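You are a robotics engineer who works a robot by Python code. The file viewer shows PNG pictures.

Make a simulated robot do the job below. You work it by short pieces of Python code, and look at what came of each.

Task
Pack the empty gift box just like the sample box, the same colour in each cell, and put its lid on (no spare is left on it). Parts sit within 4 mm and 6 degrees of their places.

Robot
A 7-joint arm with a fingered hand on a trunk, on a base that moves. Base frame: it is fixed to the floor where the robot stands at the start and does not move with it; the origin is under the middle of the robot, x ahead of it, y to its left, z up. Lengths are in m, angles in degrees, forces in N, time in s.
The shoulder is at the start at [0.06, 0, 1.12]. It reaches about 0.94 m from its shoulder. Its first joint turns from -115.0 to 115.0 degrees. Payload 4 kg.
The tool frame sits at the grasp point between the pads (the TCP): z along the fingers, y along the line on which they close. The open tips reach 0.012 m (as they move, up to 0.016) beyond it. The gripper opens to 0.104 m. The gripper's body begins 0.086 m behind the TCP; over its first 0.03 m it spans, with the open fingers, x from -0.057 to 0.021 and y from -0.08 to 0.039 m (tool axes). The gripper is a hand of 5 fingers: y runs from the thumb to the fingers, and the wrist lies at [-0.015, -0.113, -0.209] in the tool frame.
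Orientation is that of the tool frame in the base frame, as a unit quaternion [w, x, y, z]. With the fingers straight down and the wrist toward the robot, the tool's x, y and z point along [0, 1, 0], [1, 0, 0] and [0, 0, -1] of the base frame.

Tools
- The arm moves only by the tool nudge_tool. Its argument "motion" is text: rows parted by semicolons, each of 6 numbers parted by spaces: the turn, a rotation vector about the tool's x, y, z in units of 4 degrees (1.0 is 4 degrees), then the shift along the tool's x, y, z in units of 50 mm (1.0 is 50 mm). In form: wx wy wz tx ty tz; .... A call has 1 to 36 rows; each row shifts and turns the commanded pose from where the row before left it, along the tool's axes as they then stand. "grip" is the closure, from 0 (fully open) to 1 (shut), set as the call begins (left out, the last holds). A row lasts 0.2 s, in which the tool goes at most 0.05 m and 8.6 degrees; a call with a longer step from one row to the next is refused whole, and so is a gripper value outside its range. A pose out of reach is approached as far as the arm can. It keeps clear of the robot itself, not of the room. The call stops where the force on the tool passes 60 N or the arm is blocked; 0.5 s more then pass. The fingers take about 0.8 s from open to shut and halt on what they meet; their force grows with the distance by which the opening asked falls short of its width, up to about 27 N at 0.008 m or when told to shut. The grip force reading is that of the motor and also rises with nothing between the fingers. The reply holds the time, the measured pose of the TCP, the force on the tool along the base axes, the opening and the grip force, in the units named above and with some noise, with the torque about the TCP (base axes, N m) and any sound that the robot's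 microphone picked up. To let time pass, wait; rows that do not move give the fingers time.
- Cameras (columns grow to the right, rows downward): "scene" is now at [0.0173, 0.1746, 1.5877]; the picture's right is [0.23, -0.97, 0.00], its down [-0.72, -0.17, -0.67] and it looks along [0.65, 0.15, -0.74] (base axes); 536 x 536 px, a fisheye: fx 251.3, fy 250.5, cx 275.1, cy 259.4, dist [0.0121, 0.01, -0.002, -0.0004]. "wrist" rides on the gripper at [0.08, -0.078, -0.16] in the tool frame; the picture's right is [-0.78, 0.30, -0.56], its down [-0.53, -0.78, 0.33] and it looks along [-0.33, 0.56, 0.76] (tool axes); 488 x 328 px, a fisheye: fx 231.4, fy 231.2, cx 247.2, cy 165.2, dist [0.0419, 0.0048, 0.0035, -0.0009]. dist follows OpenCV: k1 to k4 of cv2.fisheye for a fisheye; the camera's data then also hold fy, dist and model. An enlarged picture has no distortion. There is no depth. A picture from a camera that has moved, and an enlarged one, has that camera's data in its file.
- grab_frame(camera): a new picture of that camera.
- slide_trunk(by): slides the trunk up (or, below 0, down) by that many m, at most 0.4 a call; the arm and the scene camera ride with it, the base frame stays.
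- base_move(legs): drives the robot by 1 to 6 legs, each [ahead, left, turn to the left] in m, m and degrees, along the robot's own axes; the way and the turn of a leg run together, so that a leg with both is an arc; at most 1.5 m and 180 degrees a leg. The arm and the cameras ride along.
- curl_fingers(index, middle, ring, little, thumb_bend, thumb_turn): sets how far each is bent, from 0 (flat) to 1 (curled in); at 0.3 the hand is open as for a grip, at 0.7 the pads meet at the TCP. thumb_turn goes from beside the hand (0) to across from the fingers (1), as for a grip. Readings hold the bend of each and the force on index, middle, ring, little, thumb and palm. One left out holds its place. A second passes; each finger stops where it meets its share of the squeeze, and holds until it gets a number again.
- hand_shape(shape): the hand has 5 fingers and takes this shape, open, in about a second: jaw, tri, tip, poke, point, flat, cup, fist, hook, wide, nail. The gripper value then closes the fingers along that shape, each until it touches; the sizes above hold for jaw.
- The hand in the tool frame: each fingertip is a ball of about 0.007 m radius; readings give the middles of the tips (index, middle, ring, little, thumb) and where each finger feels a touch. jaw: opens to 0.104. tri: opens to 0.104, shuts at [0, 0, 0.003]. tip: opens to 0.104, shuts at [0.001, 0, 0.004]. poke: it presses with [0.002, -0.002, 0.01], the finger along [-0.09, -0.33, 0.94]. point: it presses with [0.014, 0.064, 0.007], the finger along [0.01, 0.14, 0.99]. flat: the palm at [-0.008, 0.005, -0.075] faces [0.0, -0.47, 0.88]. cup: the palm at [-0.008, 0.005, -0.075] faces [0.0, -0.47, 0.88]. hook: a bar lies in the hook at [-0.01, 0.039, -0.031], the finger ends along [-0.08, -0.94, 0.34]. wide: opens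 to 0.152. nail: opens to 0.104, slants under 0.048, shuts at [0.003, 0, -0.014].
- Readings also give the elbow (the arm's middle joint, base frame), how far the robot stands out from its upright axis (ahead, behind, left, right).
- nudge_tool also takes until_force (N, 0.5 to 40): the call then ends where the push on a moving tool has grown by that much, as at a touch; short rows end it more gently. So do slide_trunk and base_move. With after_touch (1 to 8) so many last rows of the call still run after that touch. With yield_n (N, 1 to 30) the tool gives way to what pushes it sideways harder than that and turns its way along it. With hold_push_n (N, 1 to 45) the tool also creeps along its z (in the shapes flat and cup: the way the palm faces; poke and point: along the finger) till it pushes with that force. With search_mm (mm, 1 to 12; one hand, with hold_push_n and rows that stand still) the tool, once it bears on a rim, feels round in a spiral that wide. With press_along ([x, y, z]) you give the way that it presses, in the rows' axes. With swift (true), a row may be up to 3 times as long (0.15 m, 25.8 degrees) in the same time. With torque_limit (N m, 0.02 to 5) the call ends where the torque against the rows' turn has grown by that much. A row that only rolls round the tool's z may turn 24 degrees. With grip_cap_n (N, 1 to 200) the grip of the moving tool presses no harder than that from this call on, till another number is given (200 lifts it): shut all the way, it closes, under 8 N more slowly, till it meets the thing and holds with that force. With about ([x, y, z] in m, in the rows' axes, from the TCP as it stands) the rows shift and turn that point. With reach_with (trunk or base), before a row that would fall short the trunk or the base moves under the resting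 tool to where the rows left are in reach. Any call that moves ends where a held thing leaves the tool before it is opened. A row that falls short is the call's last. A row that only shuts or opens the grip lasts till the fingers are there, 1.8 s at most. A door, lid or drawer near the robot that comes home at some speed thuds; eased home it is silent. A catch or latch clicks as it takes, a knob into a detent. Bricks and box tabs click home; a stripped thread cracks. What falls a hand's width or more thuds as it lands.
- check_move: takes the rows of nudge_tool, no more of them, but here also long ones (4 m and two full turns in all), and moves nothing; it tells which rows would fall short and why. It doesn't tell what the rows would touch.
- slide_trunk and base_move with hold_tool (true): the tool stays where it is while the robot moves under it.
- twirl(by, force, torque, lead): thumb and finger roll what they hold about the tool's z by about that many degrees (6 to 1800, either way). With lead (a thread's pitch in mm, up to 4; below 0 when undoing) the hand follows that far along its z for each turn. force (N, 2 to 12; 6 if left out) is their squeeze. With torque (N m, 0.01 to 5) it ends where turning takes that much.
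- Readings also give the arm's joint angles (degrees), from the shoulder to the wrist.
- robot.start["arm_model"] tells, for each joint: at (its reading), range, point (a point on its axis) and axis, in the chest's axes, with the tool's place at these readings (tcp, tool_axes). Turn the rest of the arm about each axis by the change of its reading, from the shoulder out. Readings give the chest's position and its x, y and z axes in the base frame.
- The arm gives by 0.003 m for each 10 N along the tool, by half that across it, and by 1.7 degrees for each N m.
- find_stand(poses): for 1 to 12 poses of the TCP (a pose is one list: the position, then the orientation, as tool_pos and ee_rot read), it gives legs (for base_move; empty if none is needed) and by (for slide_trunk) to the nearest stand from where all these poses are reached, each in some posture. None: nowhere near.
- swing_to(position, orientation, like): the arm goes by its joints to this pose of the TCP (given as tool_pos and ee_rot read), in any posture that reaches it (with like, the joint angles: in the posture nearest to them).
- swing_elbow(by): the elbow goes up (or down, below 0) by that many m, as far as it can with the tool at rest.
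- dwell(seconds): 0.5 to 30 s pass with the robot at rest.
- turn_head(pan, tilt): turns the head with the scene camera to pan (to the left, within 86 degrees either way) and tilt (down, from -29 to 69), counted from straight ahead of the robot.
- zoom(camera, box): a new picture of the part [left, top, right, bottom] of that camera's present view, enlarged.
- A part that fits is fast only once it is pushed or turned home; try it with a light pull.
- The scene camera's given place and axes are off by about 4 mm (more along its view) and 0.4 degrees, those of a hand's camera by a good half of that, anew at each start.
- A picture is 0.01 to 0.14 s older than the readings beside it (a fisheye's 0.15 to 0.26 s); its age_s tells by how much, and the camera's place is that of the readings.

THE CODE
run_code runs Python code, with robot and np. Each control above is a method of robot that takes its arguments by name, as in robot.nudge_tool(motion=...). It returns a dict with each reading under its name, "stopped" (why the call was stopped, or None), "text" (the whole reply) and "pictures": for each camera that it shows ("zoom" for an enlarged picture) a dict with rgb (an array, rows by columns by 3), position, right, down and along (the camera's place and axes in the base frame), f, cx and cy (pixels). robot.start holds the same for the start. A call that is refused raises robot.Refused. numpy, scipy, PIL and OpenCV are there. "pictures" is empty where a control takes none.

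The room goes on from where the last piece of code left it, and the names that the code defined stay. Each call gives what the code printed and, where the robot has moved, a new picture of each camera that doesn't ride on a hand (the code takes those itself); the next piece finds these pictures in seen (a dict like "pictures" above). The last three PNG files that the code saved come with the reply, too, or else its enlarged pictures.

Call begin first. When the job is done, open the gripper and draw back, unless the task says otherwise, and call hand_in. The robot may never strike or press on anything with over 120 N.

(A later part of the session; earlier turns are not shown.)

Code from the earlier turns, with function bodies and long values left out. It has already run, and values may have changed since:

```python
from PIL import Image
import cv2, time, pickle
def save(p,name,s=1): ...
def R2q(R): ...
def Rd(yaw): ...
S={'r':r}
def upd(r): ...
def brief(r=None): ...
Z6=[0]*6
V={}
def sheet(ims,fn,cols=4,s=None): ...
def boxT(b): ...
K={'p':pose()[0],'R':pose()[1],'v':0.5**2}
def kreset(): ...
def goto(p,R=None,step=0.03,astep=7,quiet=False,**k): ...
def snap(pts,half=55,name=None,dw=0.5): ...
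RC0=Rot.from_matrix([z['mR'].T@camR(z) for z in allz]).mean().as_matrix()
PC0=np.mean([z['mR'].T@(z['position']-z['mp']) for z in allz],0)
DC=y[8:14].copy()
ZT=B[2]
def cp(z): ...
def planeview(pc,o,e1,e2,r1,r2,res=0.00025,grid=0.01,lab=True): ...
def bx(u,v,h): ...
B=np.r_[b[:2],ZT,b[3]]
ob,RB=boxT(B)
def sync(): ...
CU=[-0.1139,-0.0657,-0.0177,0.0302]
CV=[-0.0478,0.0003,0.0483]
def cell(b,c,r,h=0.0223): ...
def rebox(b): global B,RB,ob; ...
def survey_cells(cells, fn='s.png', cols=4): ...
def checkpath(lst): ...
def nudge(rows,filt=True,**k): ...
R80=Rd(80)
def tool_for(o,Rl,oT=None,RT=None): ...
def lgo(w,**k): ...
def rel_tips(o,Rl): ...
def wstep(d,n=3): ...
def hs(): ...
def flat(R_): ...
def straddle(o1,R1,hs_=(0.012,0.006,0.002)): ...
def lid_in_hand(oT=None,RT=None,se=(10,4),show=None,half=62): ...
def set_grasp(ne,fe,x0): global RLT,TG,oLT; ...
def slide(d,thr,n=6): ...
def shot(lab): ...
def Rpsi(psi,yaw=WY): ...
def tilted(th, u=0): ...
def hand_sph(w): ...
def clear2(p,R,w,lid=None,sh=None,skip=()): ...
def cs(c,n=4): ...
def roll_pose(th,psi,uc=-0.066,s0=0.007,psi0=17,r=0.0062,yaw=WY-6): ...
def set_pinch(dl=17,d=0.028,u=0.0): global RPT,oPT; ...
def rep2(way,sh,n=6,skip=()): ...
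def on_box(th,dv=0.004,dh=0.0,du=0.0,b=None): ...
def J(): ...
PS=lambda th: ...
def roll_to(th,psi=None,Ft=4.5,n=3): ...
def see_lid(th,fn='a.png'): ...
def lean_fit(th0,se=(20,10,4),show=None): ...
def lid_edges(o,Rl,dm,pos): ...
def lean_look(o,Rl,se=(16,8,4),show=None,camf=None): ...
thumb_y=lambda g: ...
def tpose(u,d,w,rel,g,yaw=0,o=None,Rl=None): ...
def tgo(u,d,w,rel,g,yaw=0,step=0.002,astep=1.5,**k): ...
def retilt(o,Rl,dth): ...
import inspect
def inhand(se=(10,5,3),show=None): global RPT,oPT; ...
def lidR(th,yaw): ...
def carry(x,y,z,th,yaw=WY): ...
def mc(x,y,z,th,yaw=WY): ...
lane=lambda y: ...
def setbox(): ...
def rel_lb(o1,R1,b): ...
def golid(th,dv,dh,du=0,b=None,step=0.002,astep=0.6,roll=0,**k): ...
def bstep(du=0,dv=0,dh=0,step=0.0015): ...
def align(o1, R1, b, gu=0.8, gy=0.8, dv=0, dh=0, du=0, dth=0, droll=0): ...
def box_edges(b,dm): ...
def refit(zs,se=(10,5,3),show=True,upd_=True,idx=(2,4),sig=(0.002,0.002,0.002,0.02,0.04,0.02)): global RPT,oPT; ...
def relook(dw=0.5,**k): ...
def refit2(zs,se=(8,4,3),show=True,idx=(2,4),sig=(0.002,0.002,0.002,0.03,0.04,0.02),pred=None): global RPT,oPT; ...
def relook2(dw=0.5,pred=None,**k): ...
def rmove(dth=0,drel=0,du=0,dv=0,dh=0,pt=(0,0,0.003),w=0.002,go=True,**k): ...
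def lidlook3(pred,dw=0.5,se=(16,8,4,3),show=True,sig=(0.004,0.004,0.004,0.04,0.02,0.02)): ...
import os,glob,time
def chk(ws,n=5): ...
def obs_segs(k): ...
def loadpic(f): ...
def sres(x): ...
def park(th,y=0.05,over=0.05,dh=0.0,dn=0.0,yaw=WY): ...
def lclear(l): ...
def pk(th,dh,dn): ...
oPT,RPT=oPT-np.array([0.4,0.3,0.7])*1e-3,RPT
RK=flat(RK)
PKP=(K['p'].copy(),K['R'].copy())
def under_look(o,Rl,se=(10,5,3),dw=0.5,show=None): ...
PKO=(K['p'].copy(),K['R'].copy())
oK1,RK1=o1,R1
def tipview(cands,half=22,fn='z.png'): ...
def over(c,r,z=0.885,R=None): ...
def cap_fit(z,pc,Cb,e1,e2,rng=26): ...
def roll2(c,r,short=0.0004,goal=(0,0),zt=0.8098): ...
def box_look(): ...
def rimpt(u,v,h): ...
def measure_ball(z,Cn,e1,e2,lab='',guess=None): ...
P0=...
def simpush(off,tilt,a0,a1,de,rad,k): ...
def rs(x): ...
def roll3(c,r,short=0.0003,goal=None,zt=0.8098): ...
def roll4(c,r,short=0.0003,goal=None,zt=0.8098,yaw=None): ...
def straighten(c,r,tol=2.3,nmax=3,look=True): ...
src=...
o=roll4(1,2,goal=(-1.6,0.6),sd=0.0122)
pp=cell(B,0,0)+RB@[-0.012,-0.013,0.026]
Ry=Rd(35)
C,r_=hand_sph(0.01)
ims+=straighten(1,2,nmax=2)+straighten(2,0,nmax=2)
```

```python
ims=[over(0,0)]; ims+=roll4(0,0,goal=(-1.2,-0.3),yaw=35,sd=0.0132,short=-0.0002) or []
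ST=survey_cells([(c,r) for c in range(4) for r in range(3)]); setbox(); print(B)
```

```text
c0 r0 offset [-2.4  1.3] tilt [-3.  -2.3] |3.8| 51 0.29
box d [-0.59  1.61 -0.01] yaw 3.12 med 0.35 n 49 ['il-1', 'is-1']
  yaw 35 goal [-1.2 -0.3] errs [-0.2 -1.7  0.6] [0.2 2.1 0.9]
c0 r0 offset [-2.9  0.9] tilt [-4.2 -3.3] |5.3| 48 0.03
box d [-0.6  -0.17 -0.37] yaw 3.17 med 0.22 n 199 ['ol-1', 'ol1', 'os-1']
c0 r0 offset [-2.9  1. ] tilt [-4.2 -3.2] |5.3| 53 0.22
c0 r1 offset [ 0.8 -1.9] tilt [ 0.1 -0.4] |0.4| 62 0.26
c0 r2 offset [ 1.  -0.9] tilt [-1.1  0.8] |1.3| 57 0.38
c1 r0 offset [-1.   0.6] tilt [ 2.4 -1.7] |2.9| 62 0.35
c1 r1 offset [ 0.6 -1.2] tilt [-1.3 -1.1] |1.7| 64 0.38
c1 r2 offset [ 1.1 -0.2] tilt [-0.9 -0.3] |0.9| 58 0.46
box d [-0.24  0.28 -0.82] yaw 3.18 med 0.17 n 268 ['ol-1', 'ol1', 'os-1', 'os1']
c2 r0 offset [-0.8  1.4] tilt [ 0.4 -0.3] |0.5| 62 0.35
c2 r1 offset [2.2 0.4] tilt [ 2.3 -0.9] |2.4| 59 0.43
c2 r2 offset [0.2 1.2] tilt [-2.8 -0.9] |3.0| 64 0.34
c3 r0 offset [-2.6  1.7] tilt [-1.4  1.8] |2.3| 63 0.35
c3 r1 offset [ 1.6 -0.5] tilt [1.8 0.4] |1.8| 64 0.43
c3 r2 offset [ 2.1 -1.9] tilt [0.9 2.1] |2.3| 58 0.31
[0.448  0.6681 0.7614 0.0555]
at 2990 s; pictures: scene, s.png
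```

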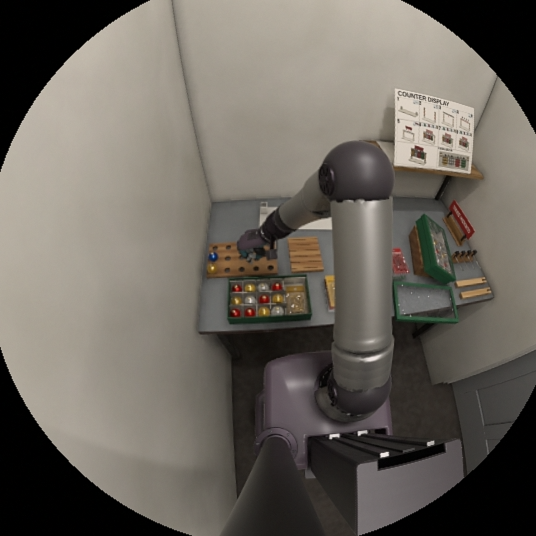

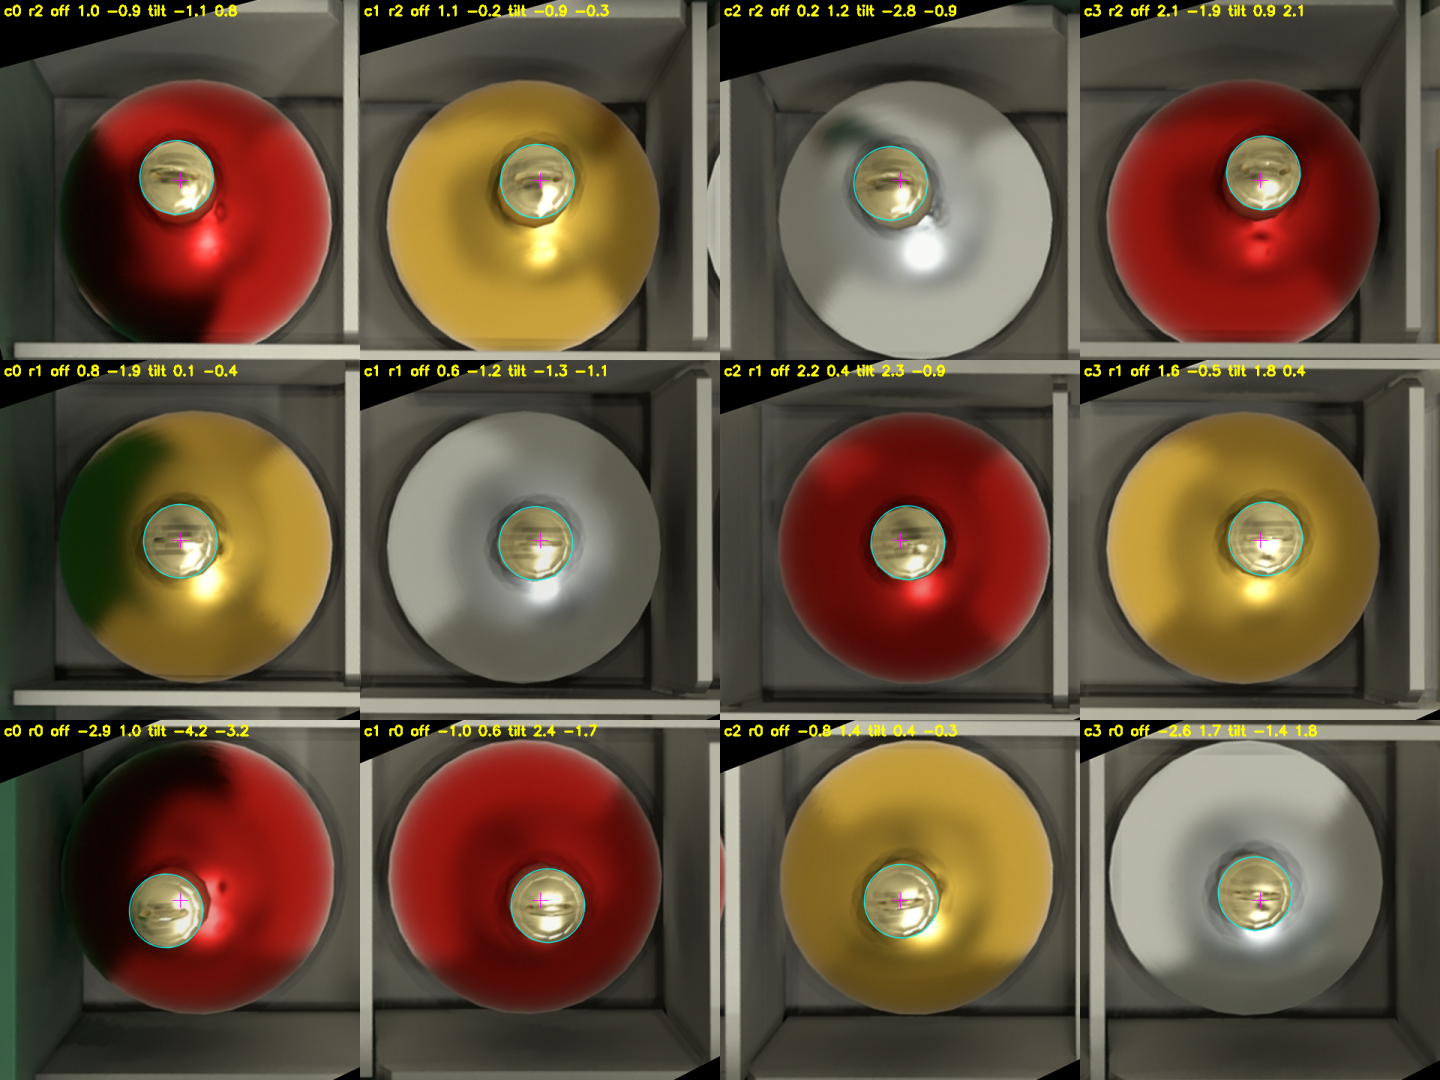

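```python
fz=sorted([f for f in glob.glob('pics/*_zoom.png') if 3700<=int(os.path.basename(f).split('_')[0])<=3712]); print(fz)
pz=loadpic(fz[-1]); print(pz['position'],pz['f']); ref=V['ref_scene'][0]
bo=np.array([0.4502,0.6683,ZT,np.radians(3.35)]); o_,Rb=boxT(bo); ims=[]
for pc in(ref,pz):
    for c,r in((0,0),(3,0),(3,1)):
        ims.append(planeview(pc,o_+Rb@[CU[c],CV[r],0.041],Rb[:,0],Rb[:,1],(-0.035,0.035),(-0.03,0.04),0.00015,0.005))
sheet(ims,'z.png',cols=3)
for i in range(3):
    a,b_=[cv2.cvtColor(np.ascontiguousarray(x),cv2.COLOR_RGB2GRAY).astype(np.float32) for x in(ims[i],ims[i+3])]; print(a.shape)
```

```text
['pics/3702_zoom.png', 'pics/3703_zoom.png', 'pics/3704_zoom.png', 'pics/3705_zoom.png', 'pics/3706_zoom.png', 'pics/3707_zoom.png', 'pics/3709_zoom.png']
[0.0014 0.3471 1.2952] 971.4
(467, 467)
(467, 467)
(467, 467)
at 2990 s; pictures: z.png
```

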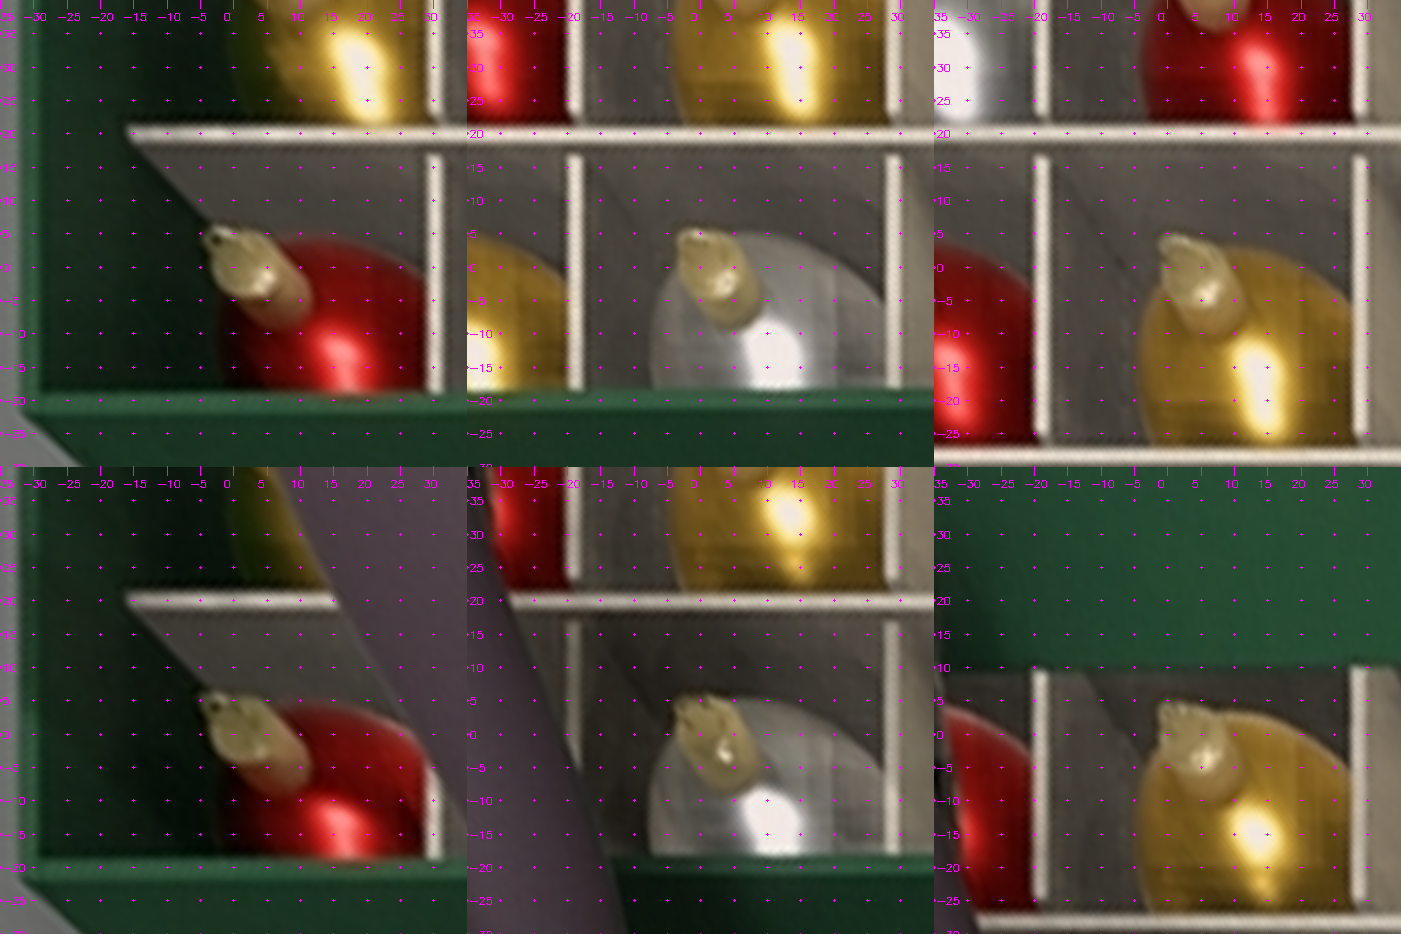

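```python
bs=[]
for c,r in((0,0),(0,1),(1,0)):
    over(c,r); bs.append(box_look())
bs=np.array(bs); print(((bs-B)*1000).round(2)); rebox(bs.mean(0)); setbox()
_box_look=box_look
def fixed_look():
    upd(robot.dwell(seconds=0.5)); sync(); return B.copy()
Ry=Rd(25); pp=cell(B,0,0)+RB@[-0.012,-0.013,0.026]; C,r_=hand_sph(0.01); print('left extent',((pp+C@Ry.T)[:,1]+r_).max()); checkpath([(pp+[0,0,0.07],Ry),(pp,Ry)])
src2=src.replace('def roll4','def roll5').replace('box_look()','fixed_look()'); exec(src2)
over(0,0); t_=ST[0,0][1]; d_=np.array([-0.6,-0.8]); g_=t_-d_*(t_@d_-0.4); print(g_)
ims=roll5(0,0,goal=g_,yaw=25,sd=0.0132,short=0.0); ims+=[over(1,0),over(2,2)]; sheet(ims,'z.png',cols=5,s=0.6)
```

```text
c0 r0 offset [-3.   0.8] tilt [-4.1 -3.2] |5.2| 48 0.32
c0 r1 offset [ 0.8 -2. ] tilt [-0.1 -0.2] |0.2| 61 0.52
c1 r0 offset [-1.1  0.6] tilt [ 2.3 -1.7] |2.9| 56 0.34
[[ 0.65 -0.39  0.38  1.87]
 [ 0.16 -0.68  0.07  2.33]
 [ 0.27 -0.93 -0.04  1.28]]
left extent 0.8662185395592559
4 every row is in reach
fingertips at the last pose, as now bent (base frame): [[0.381, 0.792, 0.808], [0.381, 0.78, 0.858], [0.385, 0.764, 0.866], [0.389, 0.751, 0.873], [0.376, 0.794, 0.852]]
c0 r0 offset [-2.9  0.9] tilt [-4.2 -3.3] |5.3| 49 0.21
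[-1.3708  0.5281]
  yaw 25 goal [-1.4  0.5] errs [-0.8  0.1  0.4] [1.  0.1 0.4]
c0 r0 offset [-1.9  2.1] tilt [-1.6 -0.6] |1.7| 56 0.48
c1 r0 offset [-1.1  0.7] tilt [ 2.2 -1.8] |2.9| 59 0.43
c2 r2 offset [0.1 1.3] tilt [-2.7 -0.9] |2.8| 64 0.57
at 3021 s; pictures: scene, z.png
```

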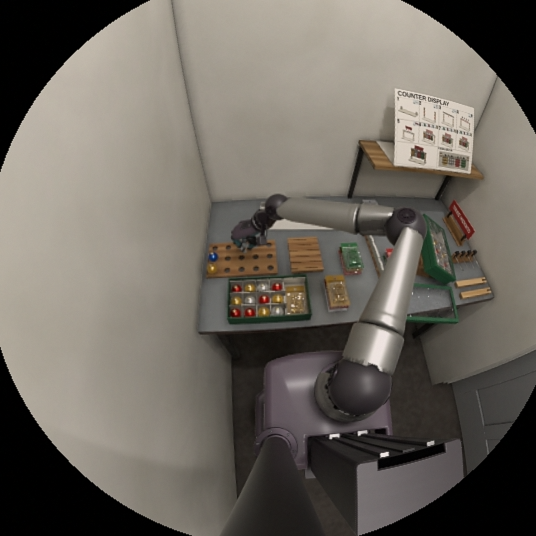

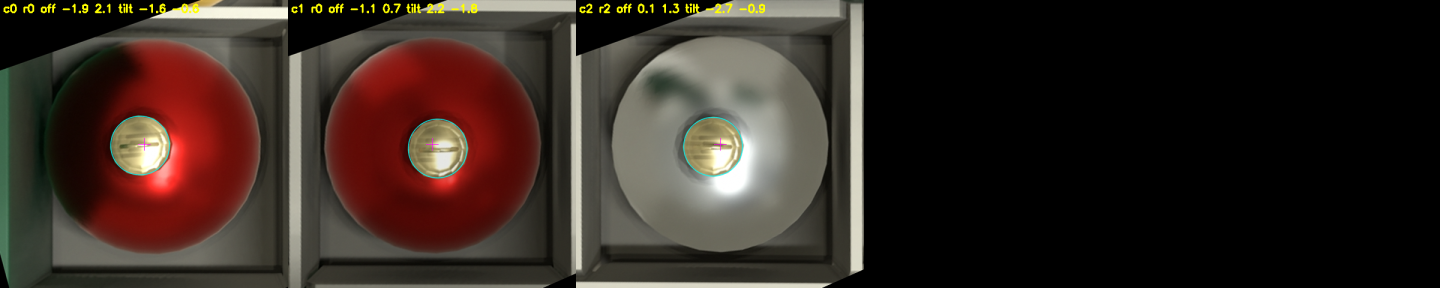

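```python
J(); r=upd(robot.swing_elbow(by=0.2)); J(); kreset(); sync()
P0[0,0]=(-1.3,2.3)
ims=[]
for c,r in((1,0),(2,2),(2,1),(3,0)): ims+=straighten(c,r,tol=1.6,nmax=3)
sheet(ims,'z.png',cols=5,s=0.6); J()
```

```text
j [25.1, 77.7, 72.3, 88.8, -57.2, 39.5, -31.6] el [0.4153, 0.3449, 1.1934] chest [0.0499, 0.4901, 1.1218]
   j [-8.0, 49.4, 12.4, 88.8, 45.6, 34.6, -101.6] el [0.374, 0.526, 1.3483] chest [0.0498, 0.4906, 1.1217]
c1 r0 offset [-1.1  0.6] tilt [ 2.4 -1.6] |2.9| 57 0.42
  yaw 59 goal [0. 0.] errs [-0.4  0.   0.9] [-0.4 -0.5 -1. ]
c1 r0 offset [-1.7  1.1] tilt [0.4 0.4] |0.6| 55 0.47
c2 r2 offset [0.  1.3] tilt [-2.6 -1.2] |2.8| 56 0.41
  yaw 80 goal [0. 0.] errs [1.  0.5 0.3] [-0.3  0.4 -0.7]
c2 r2 offset [0.7 1.6] tilt [-0.7  0.1] |0.7| 63 0.63
c2 r1 offset [1.9 0.5] tilt [ 2.6 -1.1] |2.8| 63 0.42
  yaw 70 goal [0. 0.] errs [ 0.   0.  -1.3] [-0.7  0.3  1. ]
c2 r1 offset [1.5 0.8] tilt [ 0.6 -0.3] |0.7| 60 0.35
c3 r0 offset [-2.5  1.7] tilt [-1.5  2. ] |2.5| 63 0.35
box d [ 0.73  1.56 -0.09] yaw 3.19 med 0.09 n 157 ['il-1', 'ol1', 'os-1']
  yaw 80 goal [0. 0.] errs [-0.5 -0.3  0.5] [ 0.2  0.3 -0.6]
c3 r0 offset [-2.3  1.2] tilt [-0.6  0.5] |0.8| 64 0.58
   j [-6.7, 38.4, 8.4, 111.4, 64.8, 31.9, -124.8] el [0.3231, 0.5135, 1.3972] chest [0.0494, 0.4917, 1.1204]
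at 3098 s; pictures: scene, z.png
```

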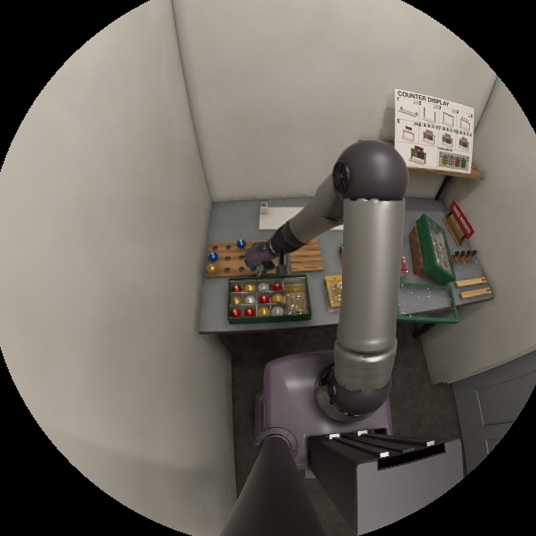

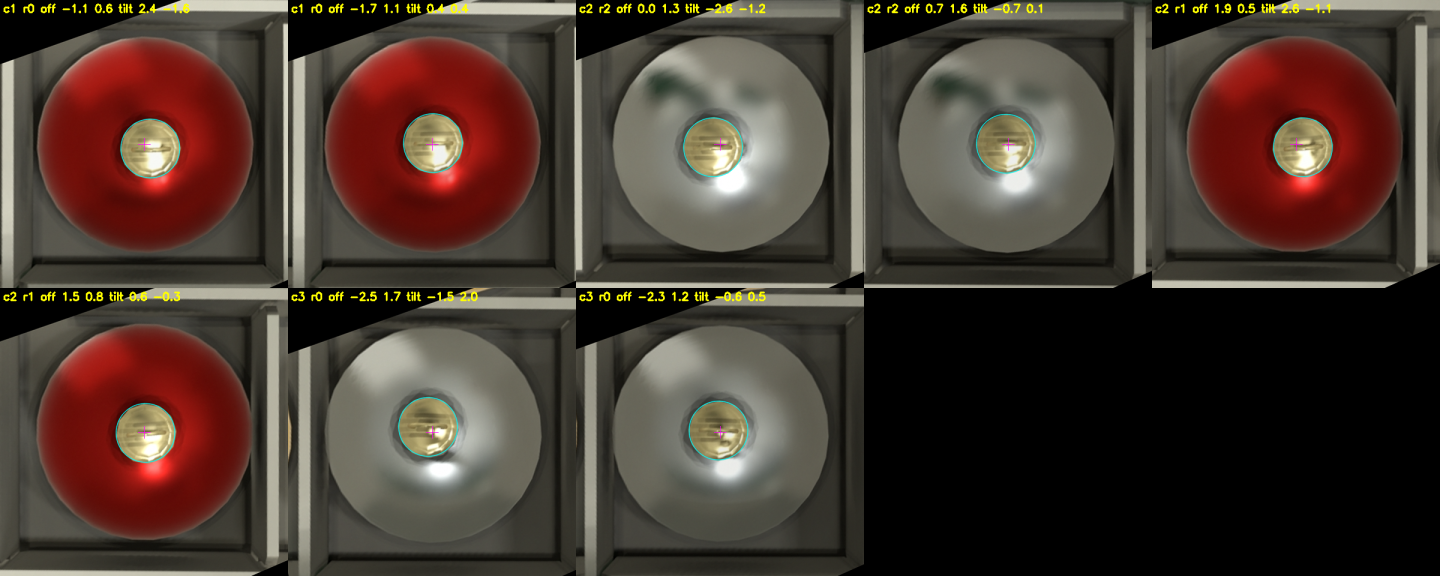

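```python
ims=straighten(3,1,tol=1.3,nmax=2)+straighten(1,1,tol=1.3,nmax=2)
ims+=[over(3,2)]; ims+=roll4(3,2,goal=(-0.4,0.8),short=0.0002) or []
ST=survey_cells([(c,r) for c in range(4) for r in range(3)]); setbox(); print(B)
```

```text
c3 r1 offset [ 1.6 -0.4] tilt [2.  0.5] |2.1| 64 0.5
  yaw 80 goal [0. 0.] errs [ 0.2 -0.8 -1.2] [ 0.5 -0.  -0.1]
c3 r1 offset [ 0.7 -0.9] tilt [-1. -1.] |1.4| 64 0.58
box d [ 1.67  0.58 -0.28] yaw 3.25 med 0.1 n 139 ['il-1', 'ol1', 'os-1']
  yaw 80 goal [0. 0.] errs [ 0.  -0.4 -0.3] [0.1 0.6 0.2]
c3 r1 offset [ 0.8 -0.8] tilt [-0.6 -0.8] |1.0| 64 0.61
c1 r1 offset [ 0.6 -1.2] tilt [-1.3 -1.1] |1.7| 64 0.6
  yaw 80 goal [0. 0.] errs [0.  0.2 0.4] [-0.2  0.6  0.3]
c1 r1 offset [ 0.7 -1. ] tilt [-1.  -0.7] |1.2| 64 0.6
c3 r2 offset [ 2.1 -1.7] tilt [0.8 2.1] |2.2| 64 0.44
  yaw 80 goal [-0.4  0.8] errs [-0.1  0.5  0.6] [-0.4 -0.2 -0.4]
c3 r2 offset [ 1.7 -2. ] tilt [-0.4  0.8] |0.9| 63 0.37
box d [-0.61 -0.41  1.12] yaw 3.27 med 0.14 n 197 ['ol-1', 'ol1', 'os-1']
c0 r0 offset [-1.9  2. ] tilt [-1.4  0. ] |1.4| 53 0.26
c0 r1 offset [ 0.8 -2. ] tilt [ 0.1 -0.4] |0.4| 58 0.32
c0 r2 offset [ 1.  -0.9] tilt [-1.2  0.7] |1.4| 54 0.32
c1 r0 offset [-1.6  1.2] tilt [0.4 0.1] |0.4| 61 0.34
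c1 r1 offset [ 0.7 -1.1] tilt [-0.9 -0.6] |1.1| 64 0.55
c1 r2 offset [ 1.1 -0.2] tilt [-1.  -0.3] |1.0| 58 0.51
box d [ 0.01  0.5  -0.07] yaw 3.18 med 0.16 n 269 ['ol-1', 'ol1', 'os-1', 'os1']
c2 r0 offset [-0.9  1.4] tilt [ 0.5 -0.2] |0.5| 62 0.42
c2 r1 offset [1.5 0.6] tilt [ 0.6 -0.2] |0.6| 60 0.39
c2 r2 offset [0.9 1.5] tilt [-0.7  0.3] |0.8| 64 0.56
c3 r0 offset [-2.3  1.3] tilt [-0.5  0.5] |0.7| 63 0.37
c3 r1 offset [ 0.7 -0.9] tilt [-0.4 -0.5] |0.6| 64 0.38
c3 r2 offset [ 1.6 -2.2] tilt [-0.4  0.9] |1.0| 56 0.34
[0.4477 0.6676 0.7614 0.0555]
at 3173 s; pictures: scene, s.png
```

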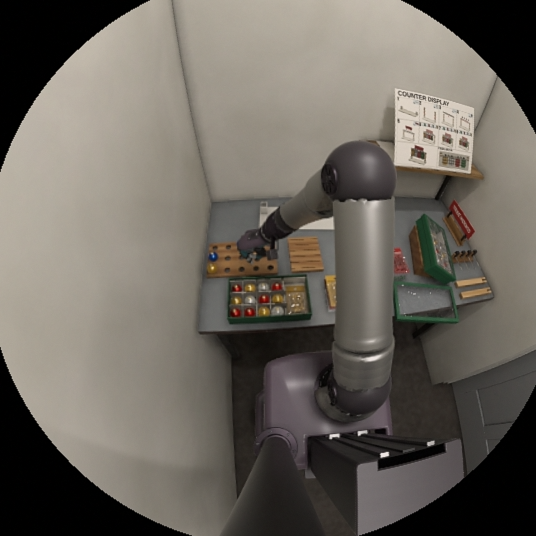

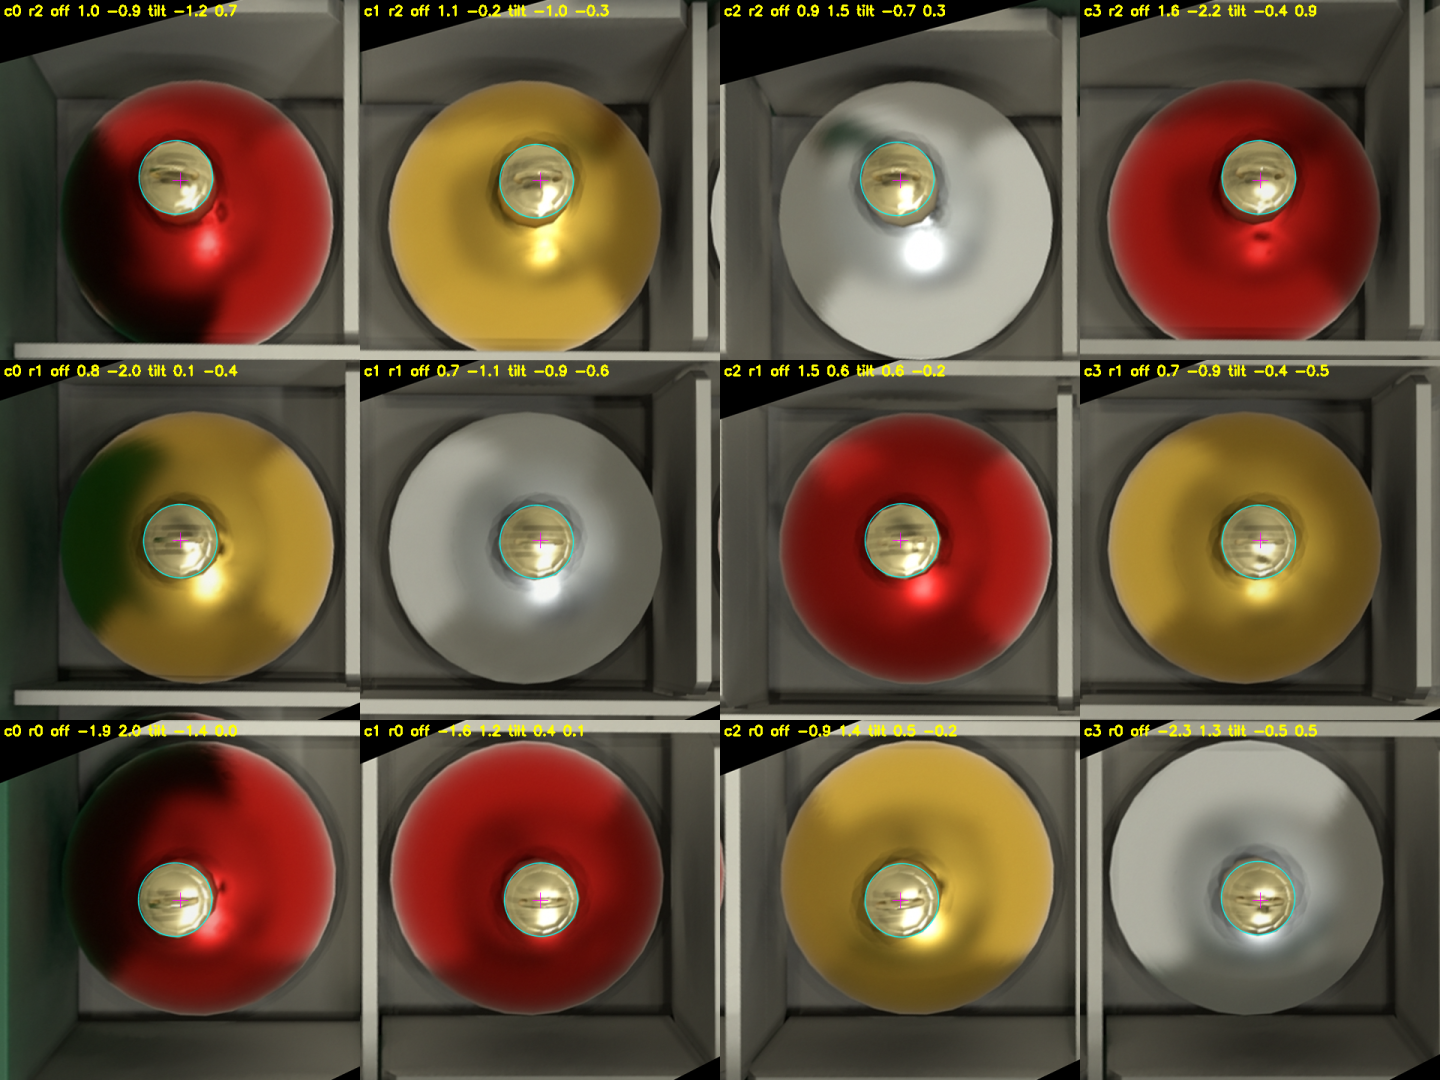

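```python
ST0={k:(v[0].copy(),v[1].copy()) for k,v in ST.items()}
cam=PC0+RC0@DC[:3]; X=bx(0.095,0,0)-R80@cam; X[2]=0.90; goto(X,R80,quiet=True); b=box_look(); zq=snap([bx(0.095,0,0.01)],62,dw=0)[0]
Image.fromarray(planeview(cp(zq),boxT(b)[0]+[0,0,0.004],boxT(b)[1][:,0],boxT(b)[1][:,1],(0.04,0.15),(-0.085,0.085),0.0002,0.01)).save('z.png')
goto([0.44,0.655,1.02],R80)
bx_,by_,bh=S['r']['robot x, y, heading']
r=upd(robot.base_move(legs=[[-0.41-bx_,0,0]])); bx_,by_,bh=r['robot x, y, heading']
r=upd(robot.base_move(legs=[[0,0.131-by_,-bh]])); print(r['stopped'],r['robot x, y, heading']); kreset(); brief(); J()
```

```text
t3176 p [0.44   0.6547 1.0205] yaw 80.0 z [ 0.002 -0.002 -1.   ] F [0.1, 0.0, -0.3] T [0.0, 0.0, -0.03] w 0.0 gf 0.0 ff [0.1, 0.0, 0.1, 0.1, 0.0, 0.0] stop None
None [-0.416, 0.1378, 0.5]
t3181 p [-0.0211  0.3042  1.0199] yaw 80.6 z [-0.    -0.002 -1.   ] F [0.3, 0.7, -0.1] T [-0.04, -0.02, -0.03] w 0.0 gf 0.0 ff [0.0, 0.1, 0.0, 0.0, 0.0, 0.0] stop None
   j [-5.3, 11.4, 3.8, 120.3, 49.7, 47.0, -105.9] el [-0.2822, 0.1436, 1.4614] chest [-0.4097, 0.136, 1.1197]
at 3181 s; pictures: scene, z.png
```

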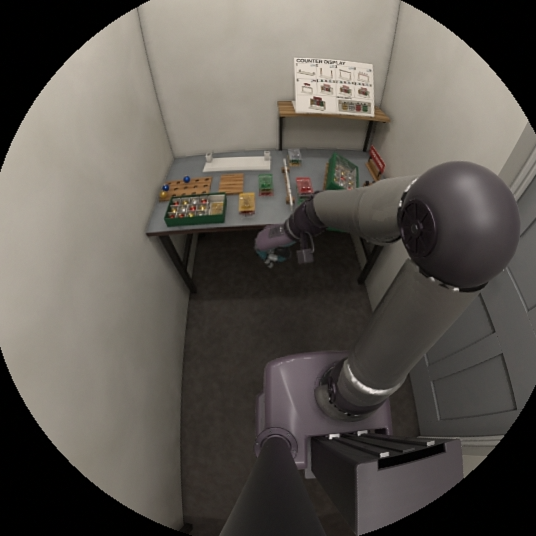

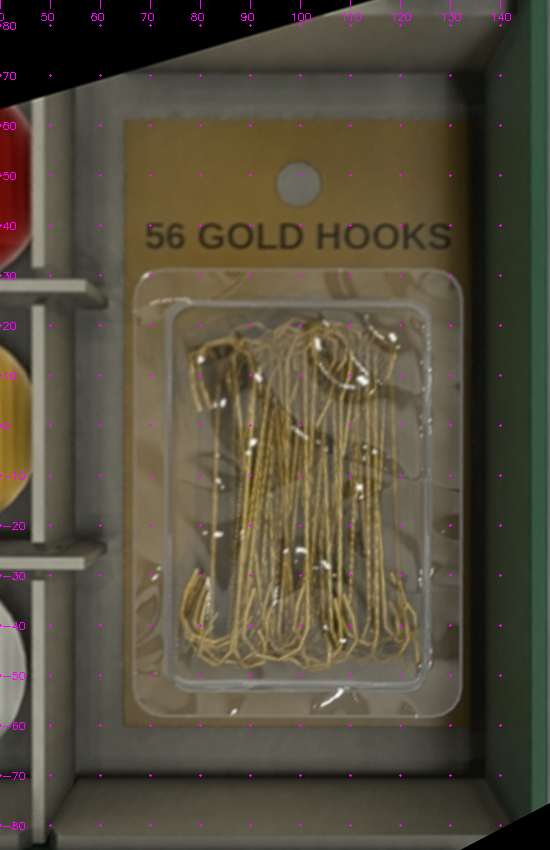

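```python
r=upd(robot.hand_shape(shape='jaw')); r=upd(robot.hand_shape(shape='tri')); upd(robot.dwell(seconds=1)); hs()
r=upd(robot.swing_to(position=[0.12,0.18,1.15],orientation=list(R2q(Rpsi(45,10))),like=[-7.4,1.4,-8.7,135.2,-16.8,-39.8,11.5])); kreset(); brief(); J()
stage=PKO[0]-RK[:,1]*0.11; ps=stage+[0,0,1.12-0.564]; checkpath([(ps,PKO[1])]); goto(ps,PKO[1],step=0.03,astep=6); J()
r=nudge([Z6]*3,grip=0.45); hs(); r=upd(robot.turn_head(pan=0,tilt=45))
```

```text
bend [0.31, 0.3, 0.95, 0.96, 0.34, 0.97] ff [0.1, 0.0, 0.0, 0.0, 0.0, 0.0] F [-0.25, 0.08, 0.17] gf 0.0
  tips [[0.0098, 0.0565, 0.0042], [-0.0088, 0.0591, 0.0044], [-0.0243, -0.0073, -0.0547], [-0.0359, -0.0071, -0.0611], [0.0008, -0.0597, 0.0019]]
  touch None
t3188 p [0.1204 0.1786 1.1492] yaw 9.8 z [ 0.696  0.122 -0.707] F [0.0, -0.5, 0.3] T [0.01, 0.02, 0.01] w 0.0979 gf 0.1 ff [0.0, 0.0, 0.0, 0.0, 0.0, 0.1] stop None
   j [5.0, 0.9, 2.3, 135.1, -19.1, -39.3, 13.3] el [-0.3458, 0.1364, 1.47] chest [-0.4113, 0.133, 1.1196]
4 every row is in reach
fingertips at the last pose, as now bent (base frame): [[0.234, 0.088, 1.39], [0.231, 0.071, 1.391], [0.198, 0.06, 1.308], [0.191, 0.049, 1.305], [0.273, 0.077, 1.28]]
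t3192 p [0.2483 0.0777 1.3328] yaw 174.7 z [ 0.928 -0.114  0.356] F [-1.2, 0.4, -0.5] T [-0.02, 0.03, -0.05] w 0.0979 gf 0.1 ff [0.0, 0.0, 0.0, 0.0, 0.1, 0.1] stop None
   j [7.8, 35.4, 0.8, 100.7, 0.1, -104.0, 0.1] el [-0.1516, 0.1092, 1.4057] chest [-0.41, 0.1344, 1.1195]
bend [0.47, 0.48, 0.95, 0.96, 0.46, 1.0] ff [0.0, 0.0, 0.0, 0.1, 0.0, 0.1] F [0.06, 0.07, 0.21] gf 0.1
  tips [[0.0093, 0.0357, 0.0034], [-0.0097, 0.0362, 0.0043], [-0.0243, -0.0073, -0.0547], [-0.0372, -0.0076, -0.0623], [0.0006, -0.0367, 0.0032]]
  touch None
at 3196 s; pictures: scene
```

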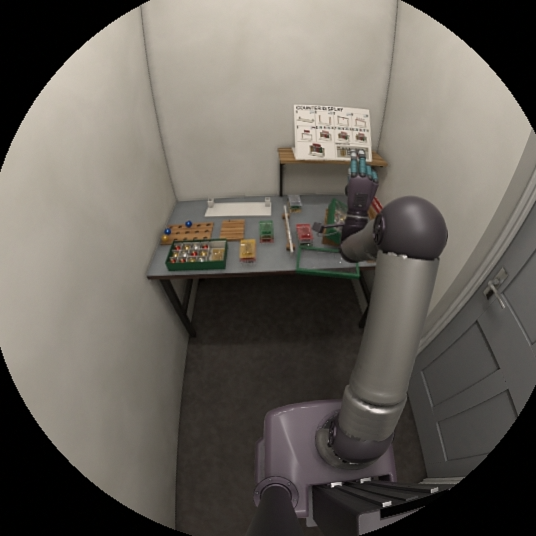

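```python
r=upd(robot.slide_trunk(by=-0.3)); r=upd(robot.slide_trunk(by=0.564-r['chest position'][2],until_force=5)); print(r['stopped']); kreset(); brief(); J()
goto(PKO[0]-RK[:,1]*0.075-[0,0,0.002],PKO[1],step=0.008,quiet=True)
o1,R1=under_look(oK1,RK1,se=(40,20,10,5,3),show='l.png'); print(o1,oK1)
```

```text
None
t3216 p [0.2487 0.0775 0.7775] yaw 174.7 z [ 0.928 -0.112  0.354] F [0.1, -1.0, -1.1] T [-0.01, 0.02, 0.02] w 0.0587 gf 0.1 ff [0.0, 0.1, 0.2, 0.0, 0.1, 0.0] stop None
   j [7.8, 35.5, 0.8, 100.5, 0.1, -103.9, 0.1] el [-0.1481, 0.1065, 0.8498] chest [-0.411, 0.134, 0.5646]
lid d [ 0.72  0.91 -1.5 ] rot [ 0.04  0.07 -0.09] dm [285.5 160.   21.5  14.   11.8] med 0.15 n 108 ['bs1', 'tl-1', 'ws-1', 'ws1']
tips in lid frame (mm) [[-7.3, -144.5, 28.8], [10.1, -144.0, 29.1], [24.1, -183.4, -32.8], [37.0, -190.3, -36.0], [-1.8, -119.2, -39.2]]
[0.4186 0.0529 0.7599] [0.4179 0.052  0.7614]
at 3218 s; pictures: scene, l.png
```

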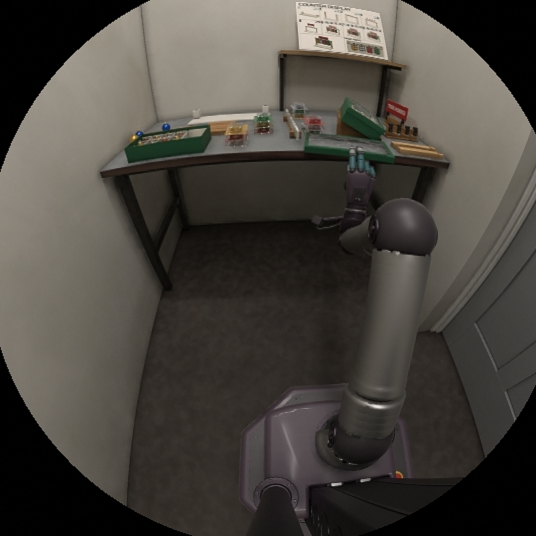

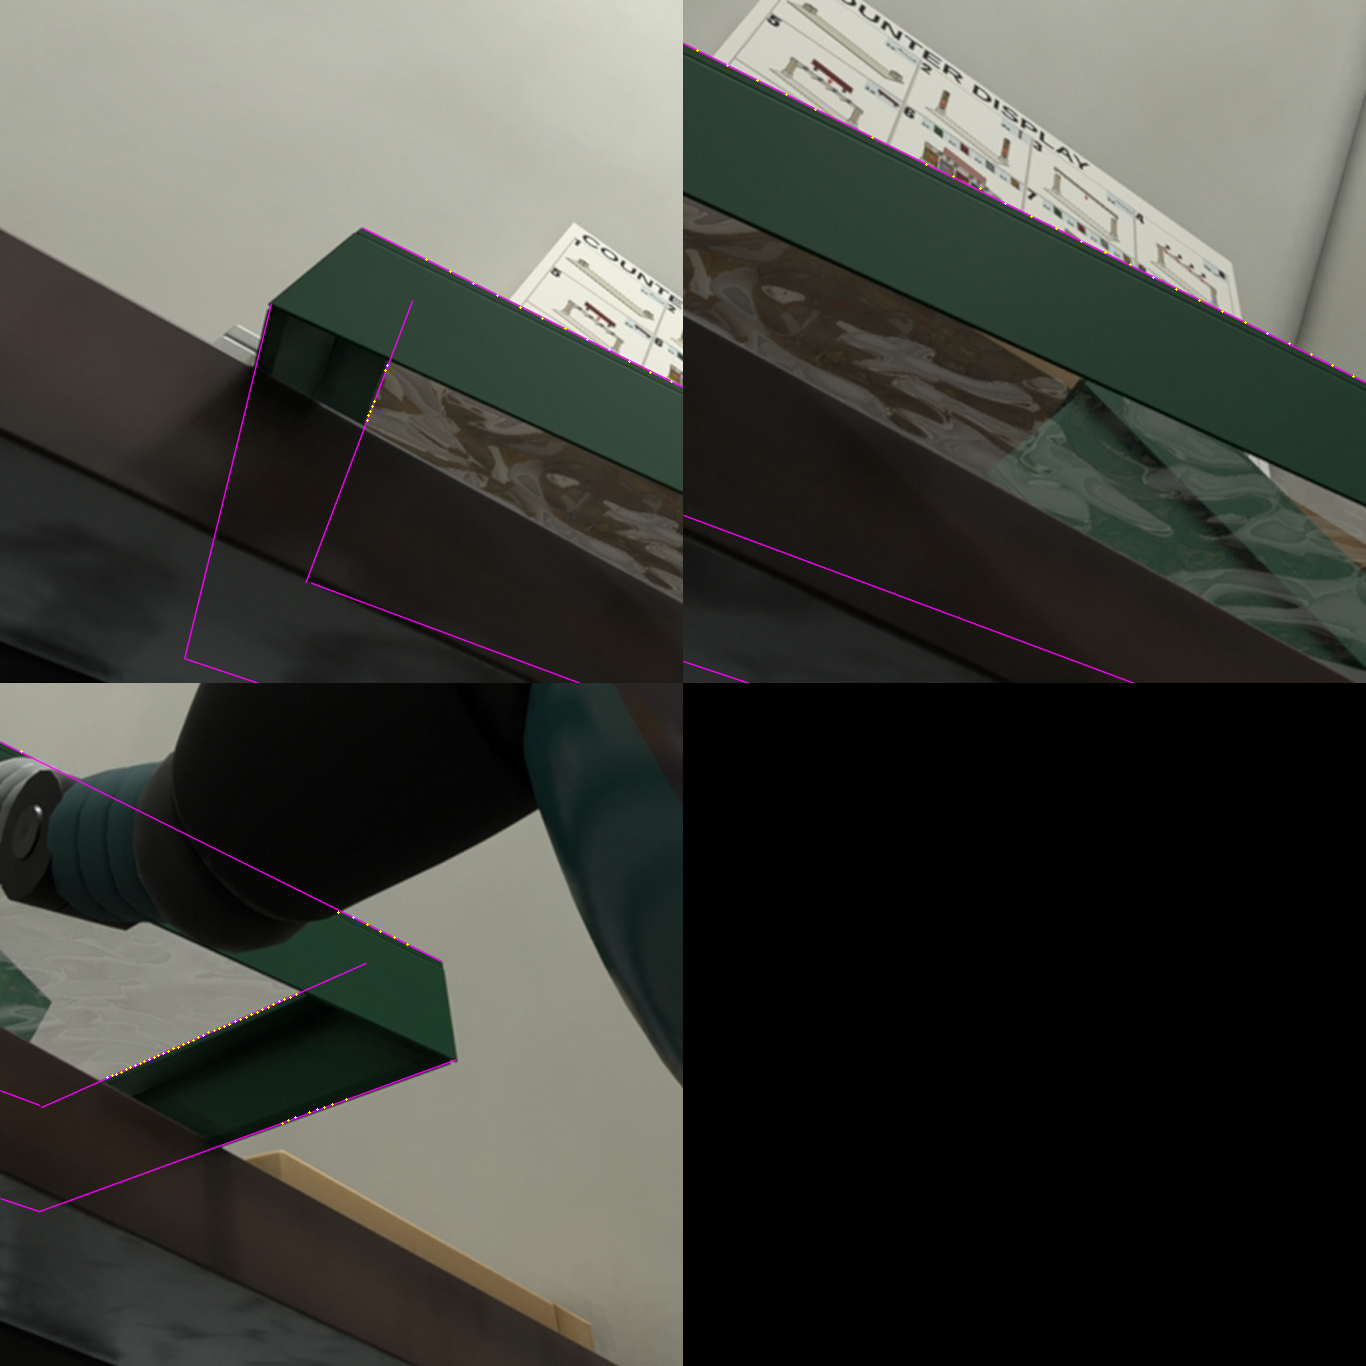

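```python
oK2=0.5*(o1+oK1); oK2[2]=ZT-0.0005; RK2=flat(R1)
set_pinch(21,0.0265,0.0); pp,RR=tool_for(oK2,RK2,oPT,RPT)
print('pred thumb',(((pp+RR@np.array([-0.0005,-0.0067,0.003]))-oK2)@RK2+[0,0.08,0])*1e3, pp,PKP[0])
goto(pp-RK2[:,1]*0.065-[0,0,0.004],RR,step=0.004,quiet=True); o1,R1=under_look(oK2,RK2,se=(14,6,3))
oK2=0.5*(o1+oK2); pp,RR=tool_for(oK2,RK2,oPT,RPT)
goto(pp-RK2[:,1]*0.003-[0,0,0.003],RR,step=0.003,quiet=True); o1,R1=under_look(oK2,RK2); hs()
r=nudge([Z6]*3,grip=0.7); goto(pp,RR,step=0.001,quiet=True); r=nudge([Z6]*3,grip=0.85); S['g']=0.85; o1,R1=under_look(oK2,RK2); hs(); save(S['w'],'w.png',2)
```

```text
pred thumb [ 0.5    28.9011 14.745 ] [0.3625 0.0602 0.7808] [0.3617 0.0621 0.7809]
lid d [-0.57 -0.62 -0.24] rot [-0.16  0.09  0.23] dm [285.5 160.   21.5  14.   11.8] med 0.14 n 109 ['bs1', 'tl-1', 'ws-1', 'ws1']
tips in lid frame (mm) [[-8.0, -131.1, 29.8], [9.3, -130.9, 30.4], [23.6, -170.0, -31.7], [36.5, -177.0, -34.8], [-1.3, -105.3, -37.9]]
lid d [-0.05 -0.35  0.15] rot [-0.13 -0.08 -0.08] dm [285.5 160.   21.5  14.   11.8] med 0.11 n 63 ['bs1', 'ws1']
tips in lid frame (mm) [[-7.4, -66.9, 30.1], [9.9, -66.7, 30.7], [24.1, -106.1, -31.2], [37.0, -113.1, -34.3], [-0.5, -41.4, -37.7]]
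bend [0.48, 0.48, 0.95, 0.96, 0.46, 1.0] ff [0.0, 0.0, 0.0, 0.1, 0.1, 0.1] F [0.18, 0.2, -0.37] gf 0.0
  tips [[0.0076, 0.0357, 0.0038], [-0.0097, 0.0362, 0.0043], [-0.0243, -0.0073, -0.0547], [-0.0372, -0.0076, -0.0623], [0.0006, -0.0367, 0.0032]]
  touch None
lid d [-0.02 -0.11 -0.03] rot [ 0.03  0.01 -0.01] dm [285.5 160.   21.5  14.   11.8] med 0.1 n 44 ['ws1']
tips in lid frame (mm) [[-10.2, -57.8, 13.6], [8.7, -58.0, 13.6], [24.1, -105.0, -27.6], [37.1, -112.0, -30.5], [-0.6, -47.9, -15.5]]
bend [0.63, 0.64, 0.95, 0.96, 0.64, 1.0] ff [0.0, 0.0, 0.0, 0.0, 0.0, 0.1] F [0.1, -0.27, -0.07] gf 0.1
  tips [[0.0097, 0.0146, 0.0041], [-0.0092, 0.0147, 0.0039], [-0.0243, -0.0073, -0.0547], [-0.0372, -0.0076, -0.0623], [0.0002, -0.0161, 0.0031]]
  touch None
at 3230 s; pictures: scene, w.png
```

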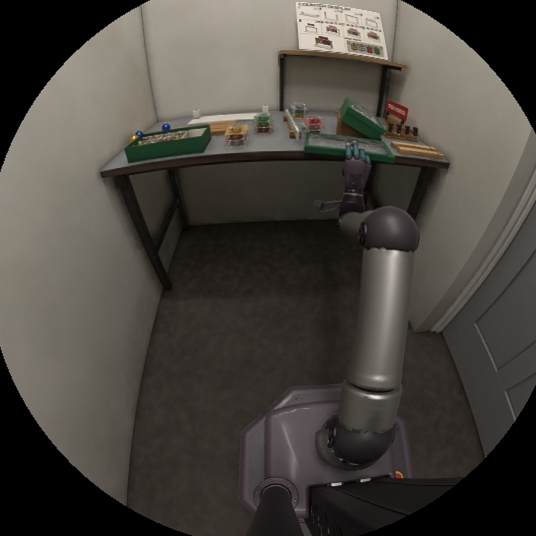

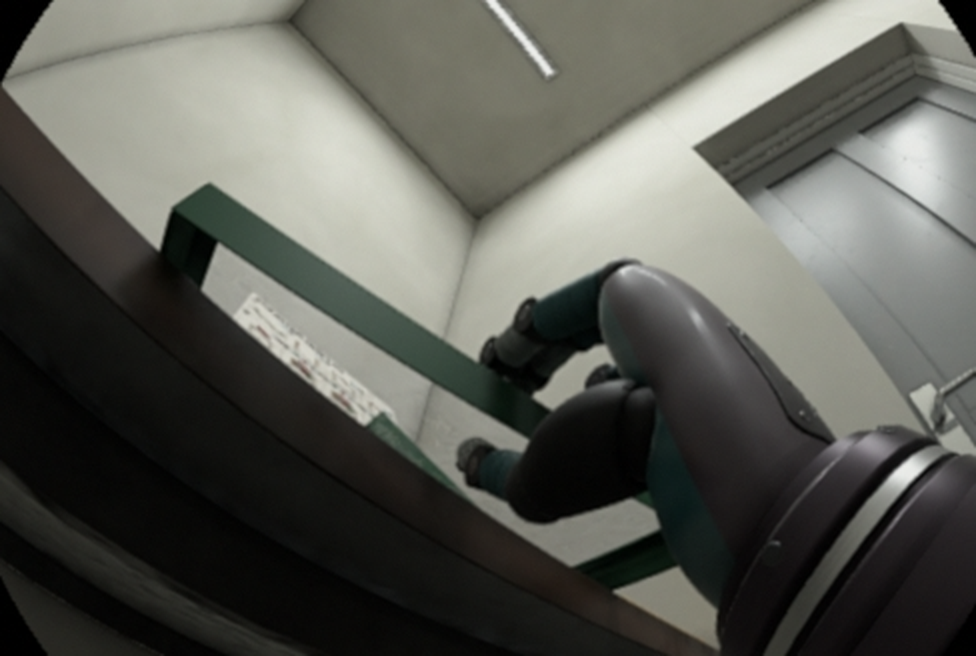

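```python
r=nudge([Z6]*5,grip=1.0,grip_cap_n=16); S['g']=1.0; hs()
sync(); oPT,RPT=K['R'].T@(oK2-K['p']),K['R'].T@RK2
ws=[pk(4,0.008,-0.002)[:2],pk(12,0.012,-0.014)[:2],pk(23,0.016,-0.024)[:2]]; chk(ws)
goto(K['p']+[0,0,0.005],step=0.001,quiet=True); hs()
goto(*ws[0],step=0.002,astep=0.8,quiet=True); goto(*ws[1],step=0.003,astep=1.0,quiet=True); goto(*ws[2],step=0.003,astep=1.0); o1,R1=inhand(se=(24,12,6,3)); save(S['w'],'w.png',2)
```

```text
bend [0.7, 0.71, 1.0, 1.0, 0.69, 1.0] ff [9.4, 6.8, 0.0, 0.1, 16.2, 0.0] F [0.17, -0.27, 0.3] gf 16.2
  tips [[0.0095, 0.0045, 0.0037], [-0.0082, 0.0054, 0.0042], [-0.0251, -0.0066, -0.0638], [-0.0361, -0.0066, -0.0687], [-0.0004, -0.0065, 0.0022]]
  touch [[0.0096, 0.0006, 0.002], [-0.008, 0.0017, 0.0025], None, None, [0.0, -0.0019, 0.0037]]
[0.36  0.06  0.799] [('table', 1), ('block', 13), ('sample', 16), ('red', 16)]
[0.353 0.061 0.821] [('table', 8), ('block', 13), ('rail', 17), ('sample', 19)]
[0.355 0.061 0.849] [('table', 12), ('block', 14), ('rail', 17), ('sample', 27)]
3 every row is in reach
fingertips at the last pose, as now bent (base frame): [[0.36, 0.07, 0.854], [0.357, 0.052, 0.854], [0.288, 0.045, 0.844], [0.281, 0.035, 0.845], [0.356, 0.061, 0.842]]
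bend [0.7, 0.7, 1.0, 1.0, 0.69, 1.0] ff [8.7, 7.0, 0.0, 0.0, 16.5, 0.0] F None gf 15.7
  tips [[0.0096, 0.0047, 0.0038], [-0.0082, 0.0054, 0.0042], [-0.0248, -0.0039, -0.0649], [-0.0363, -0.0056, -0.069], [-0.0004, -0.0065, 0.0022]]
  touch [[0.0093, -0.0004, 0.0016], [-0.0071, 0.0011, 0.0019], None, None, [0.0007, -0.0023, 0.0037]]
t3241 p [0.3547 0.0607 0.85  ] yaw -12.8 z [ 0.99  -0.134 -0.038] F [0.5, -0.3, -1.0] T [-0.01, 0.03, -0.01] w 0.0001 gf 16.1 ff [9.1, 6.9, 0.1, 0.0, 17.0, 0.0] stop None
lid d [ 0.84 -0.44  0.52] rot [ 0.06  0.05 -0.63] dm [285.5 160.   21.5  14.   11.8] med 0.25 n 419 ['bl1', 'bs-1', 'bs1', 'tl-1', 'wl1', 'ws-1', 'ws1']
tilt 23.0 roll -0.1 yaw -8.6 rel pitch 110.7 u,d,w: index [-10.7  24.8  26.3] middle [10.4 24.4 26.1] thumb [-0.7 27.4 15.2]
  in-hand change mm [-1.6 -0.6  0.2] deg [-0.08  0.14 -0.62] ff [9.2, 6.8, 0.0, 0.0, 17.0, 0.1] F [-0.17, 0.21, -0.35]
at 3241 s; pictures: scene, w.png
```

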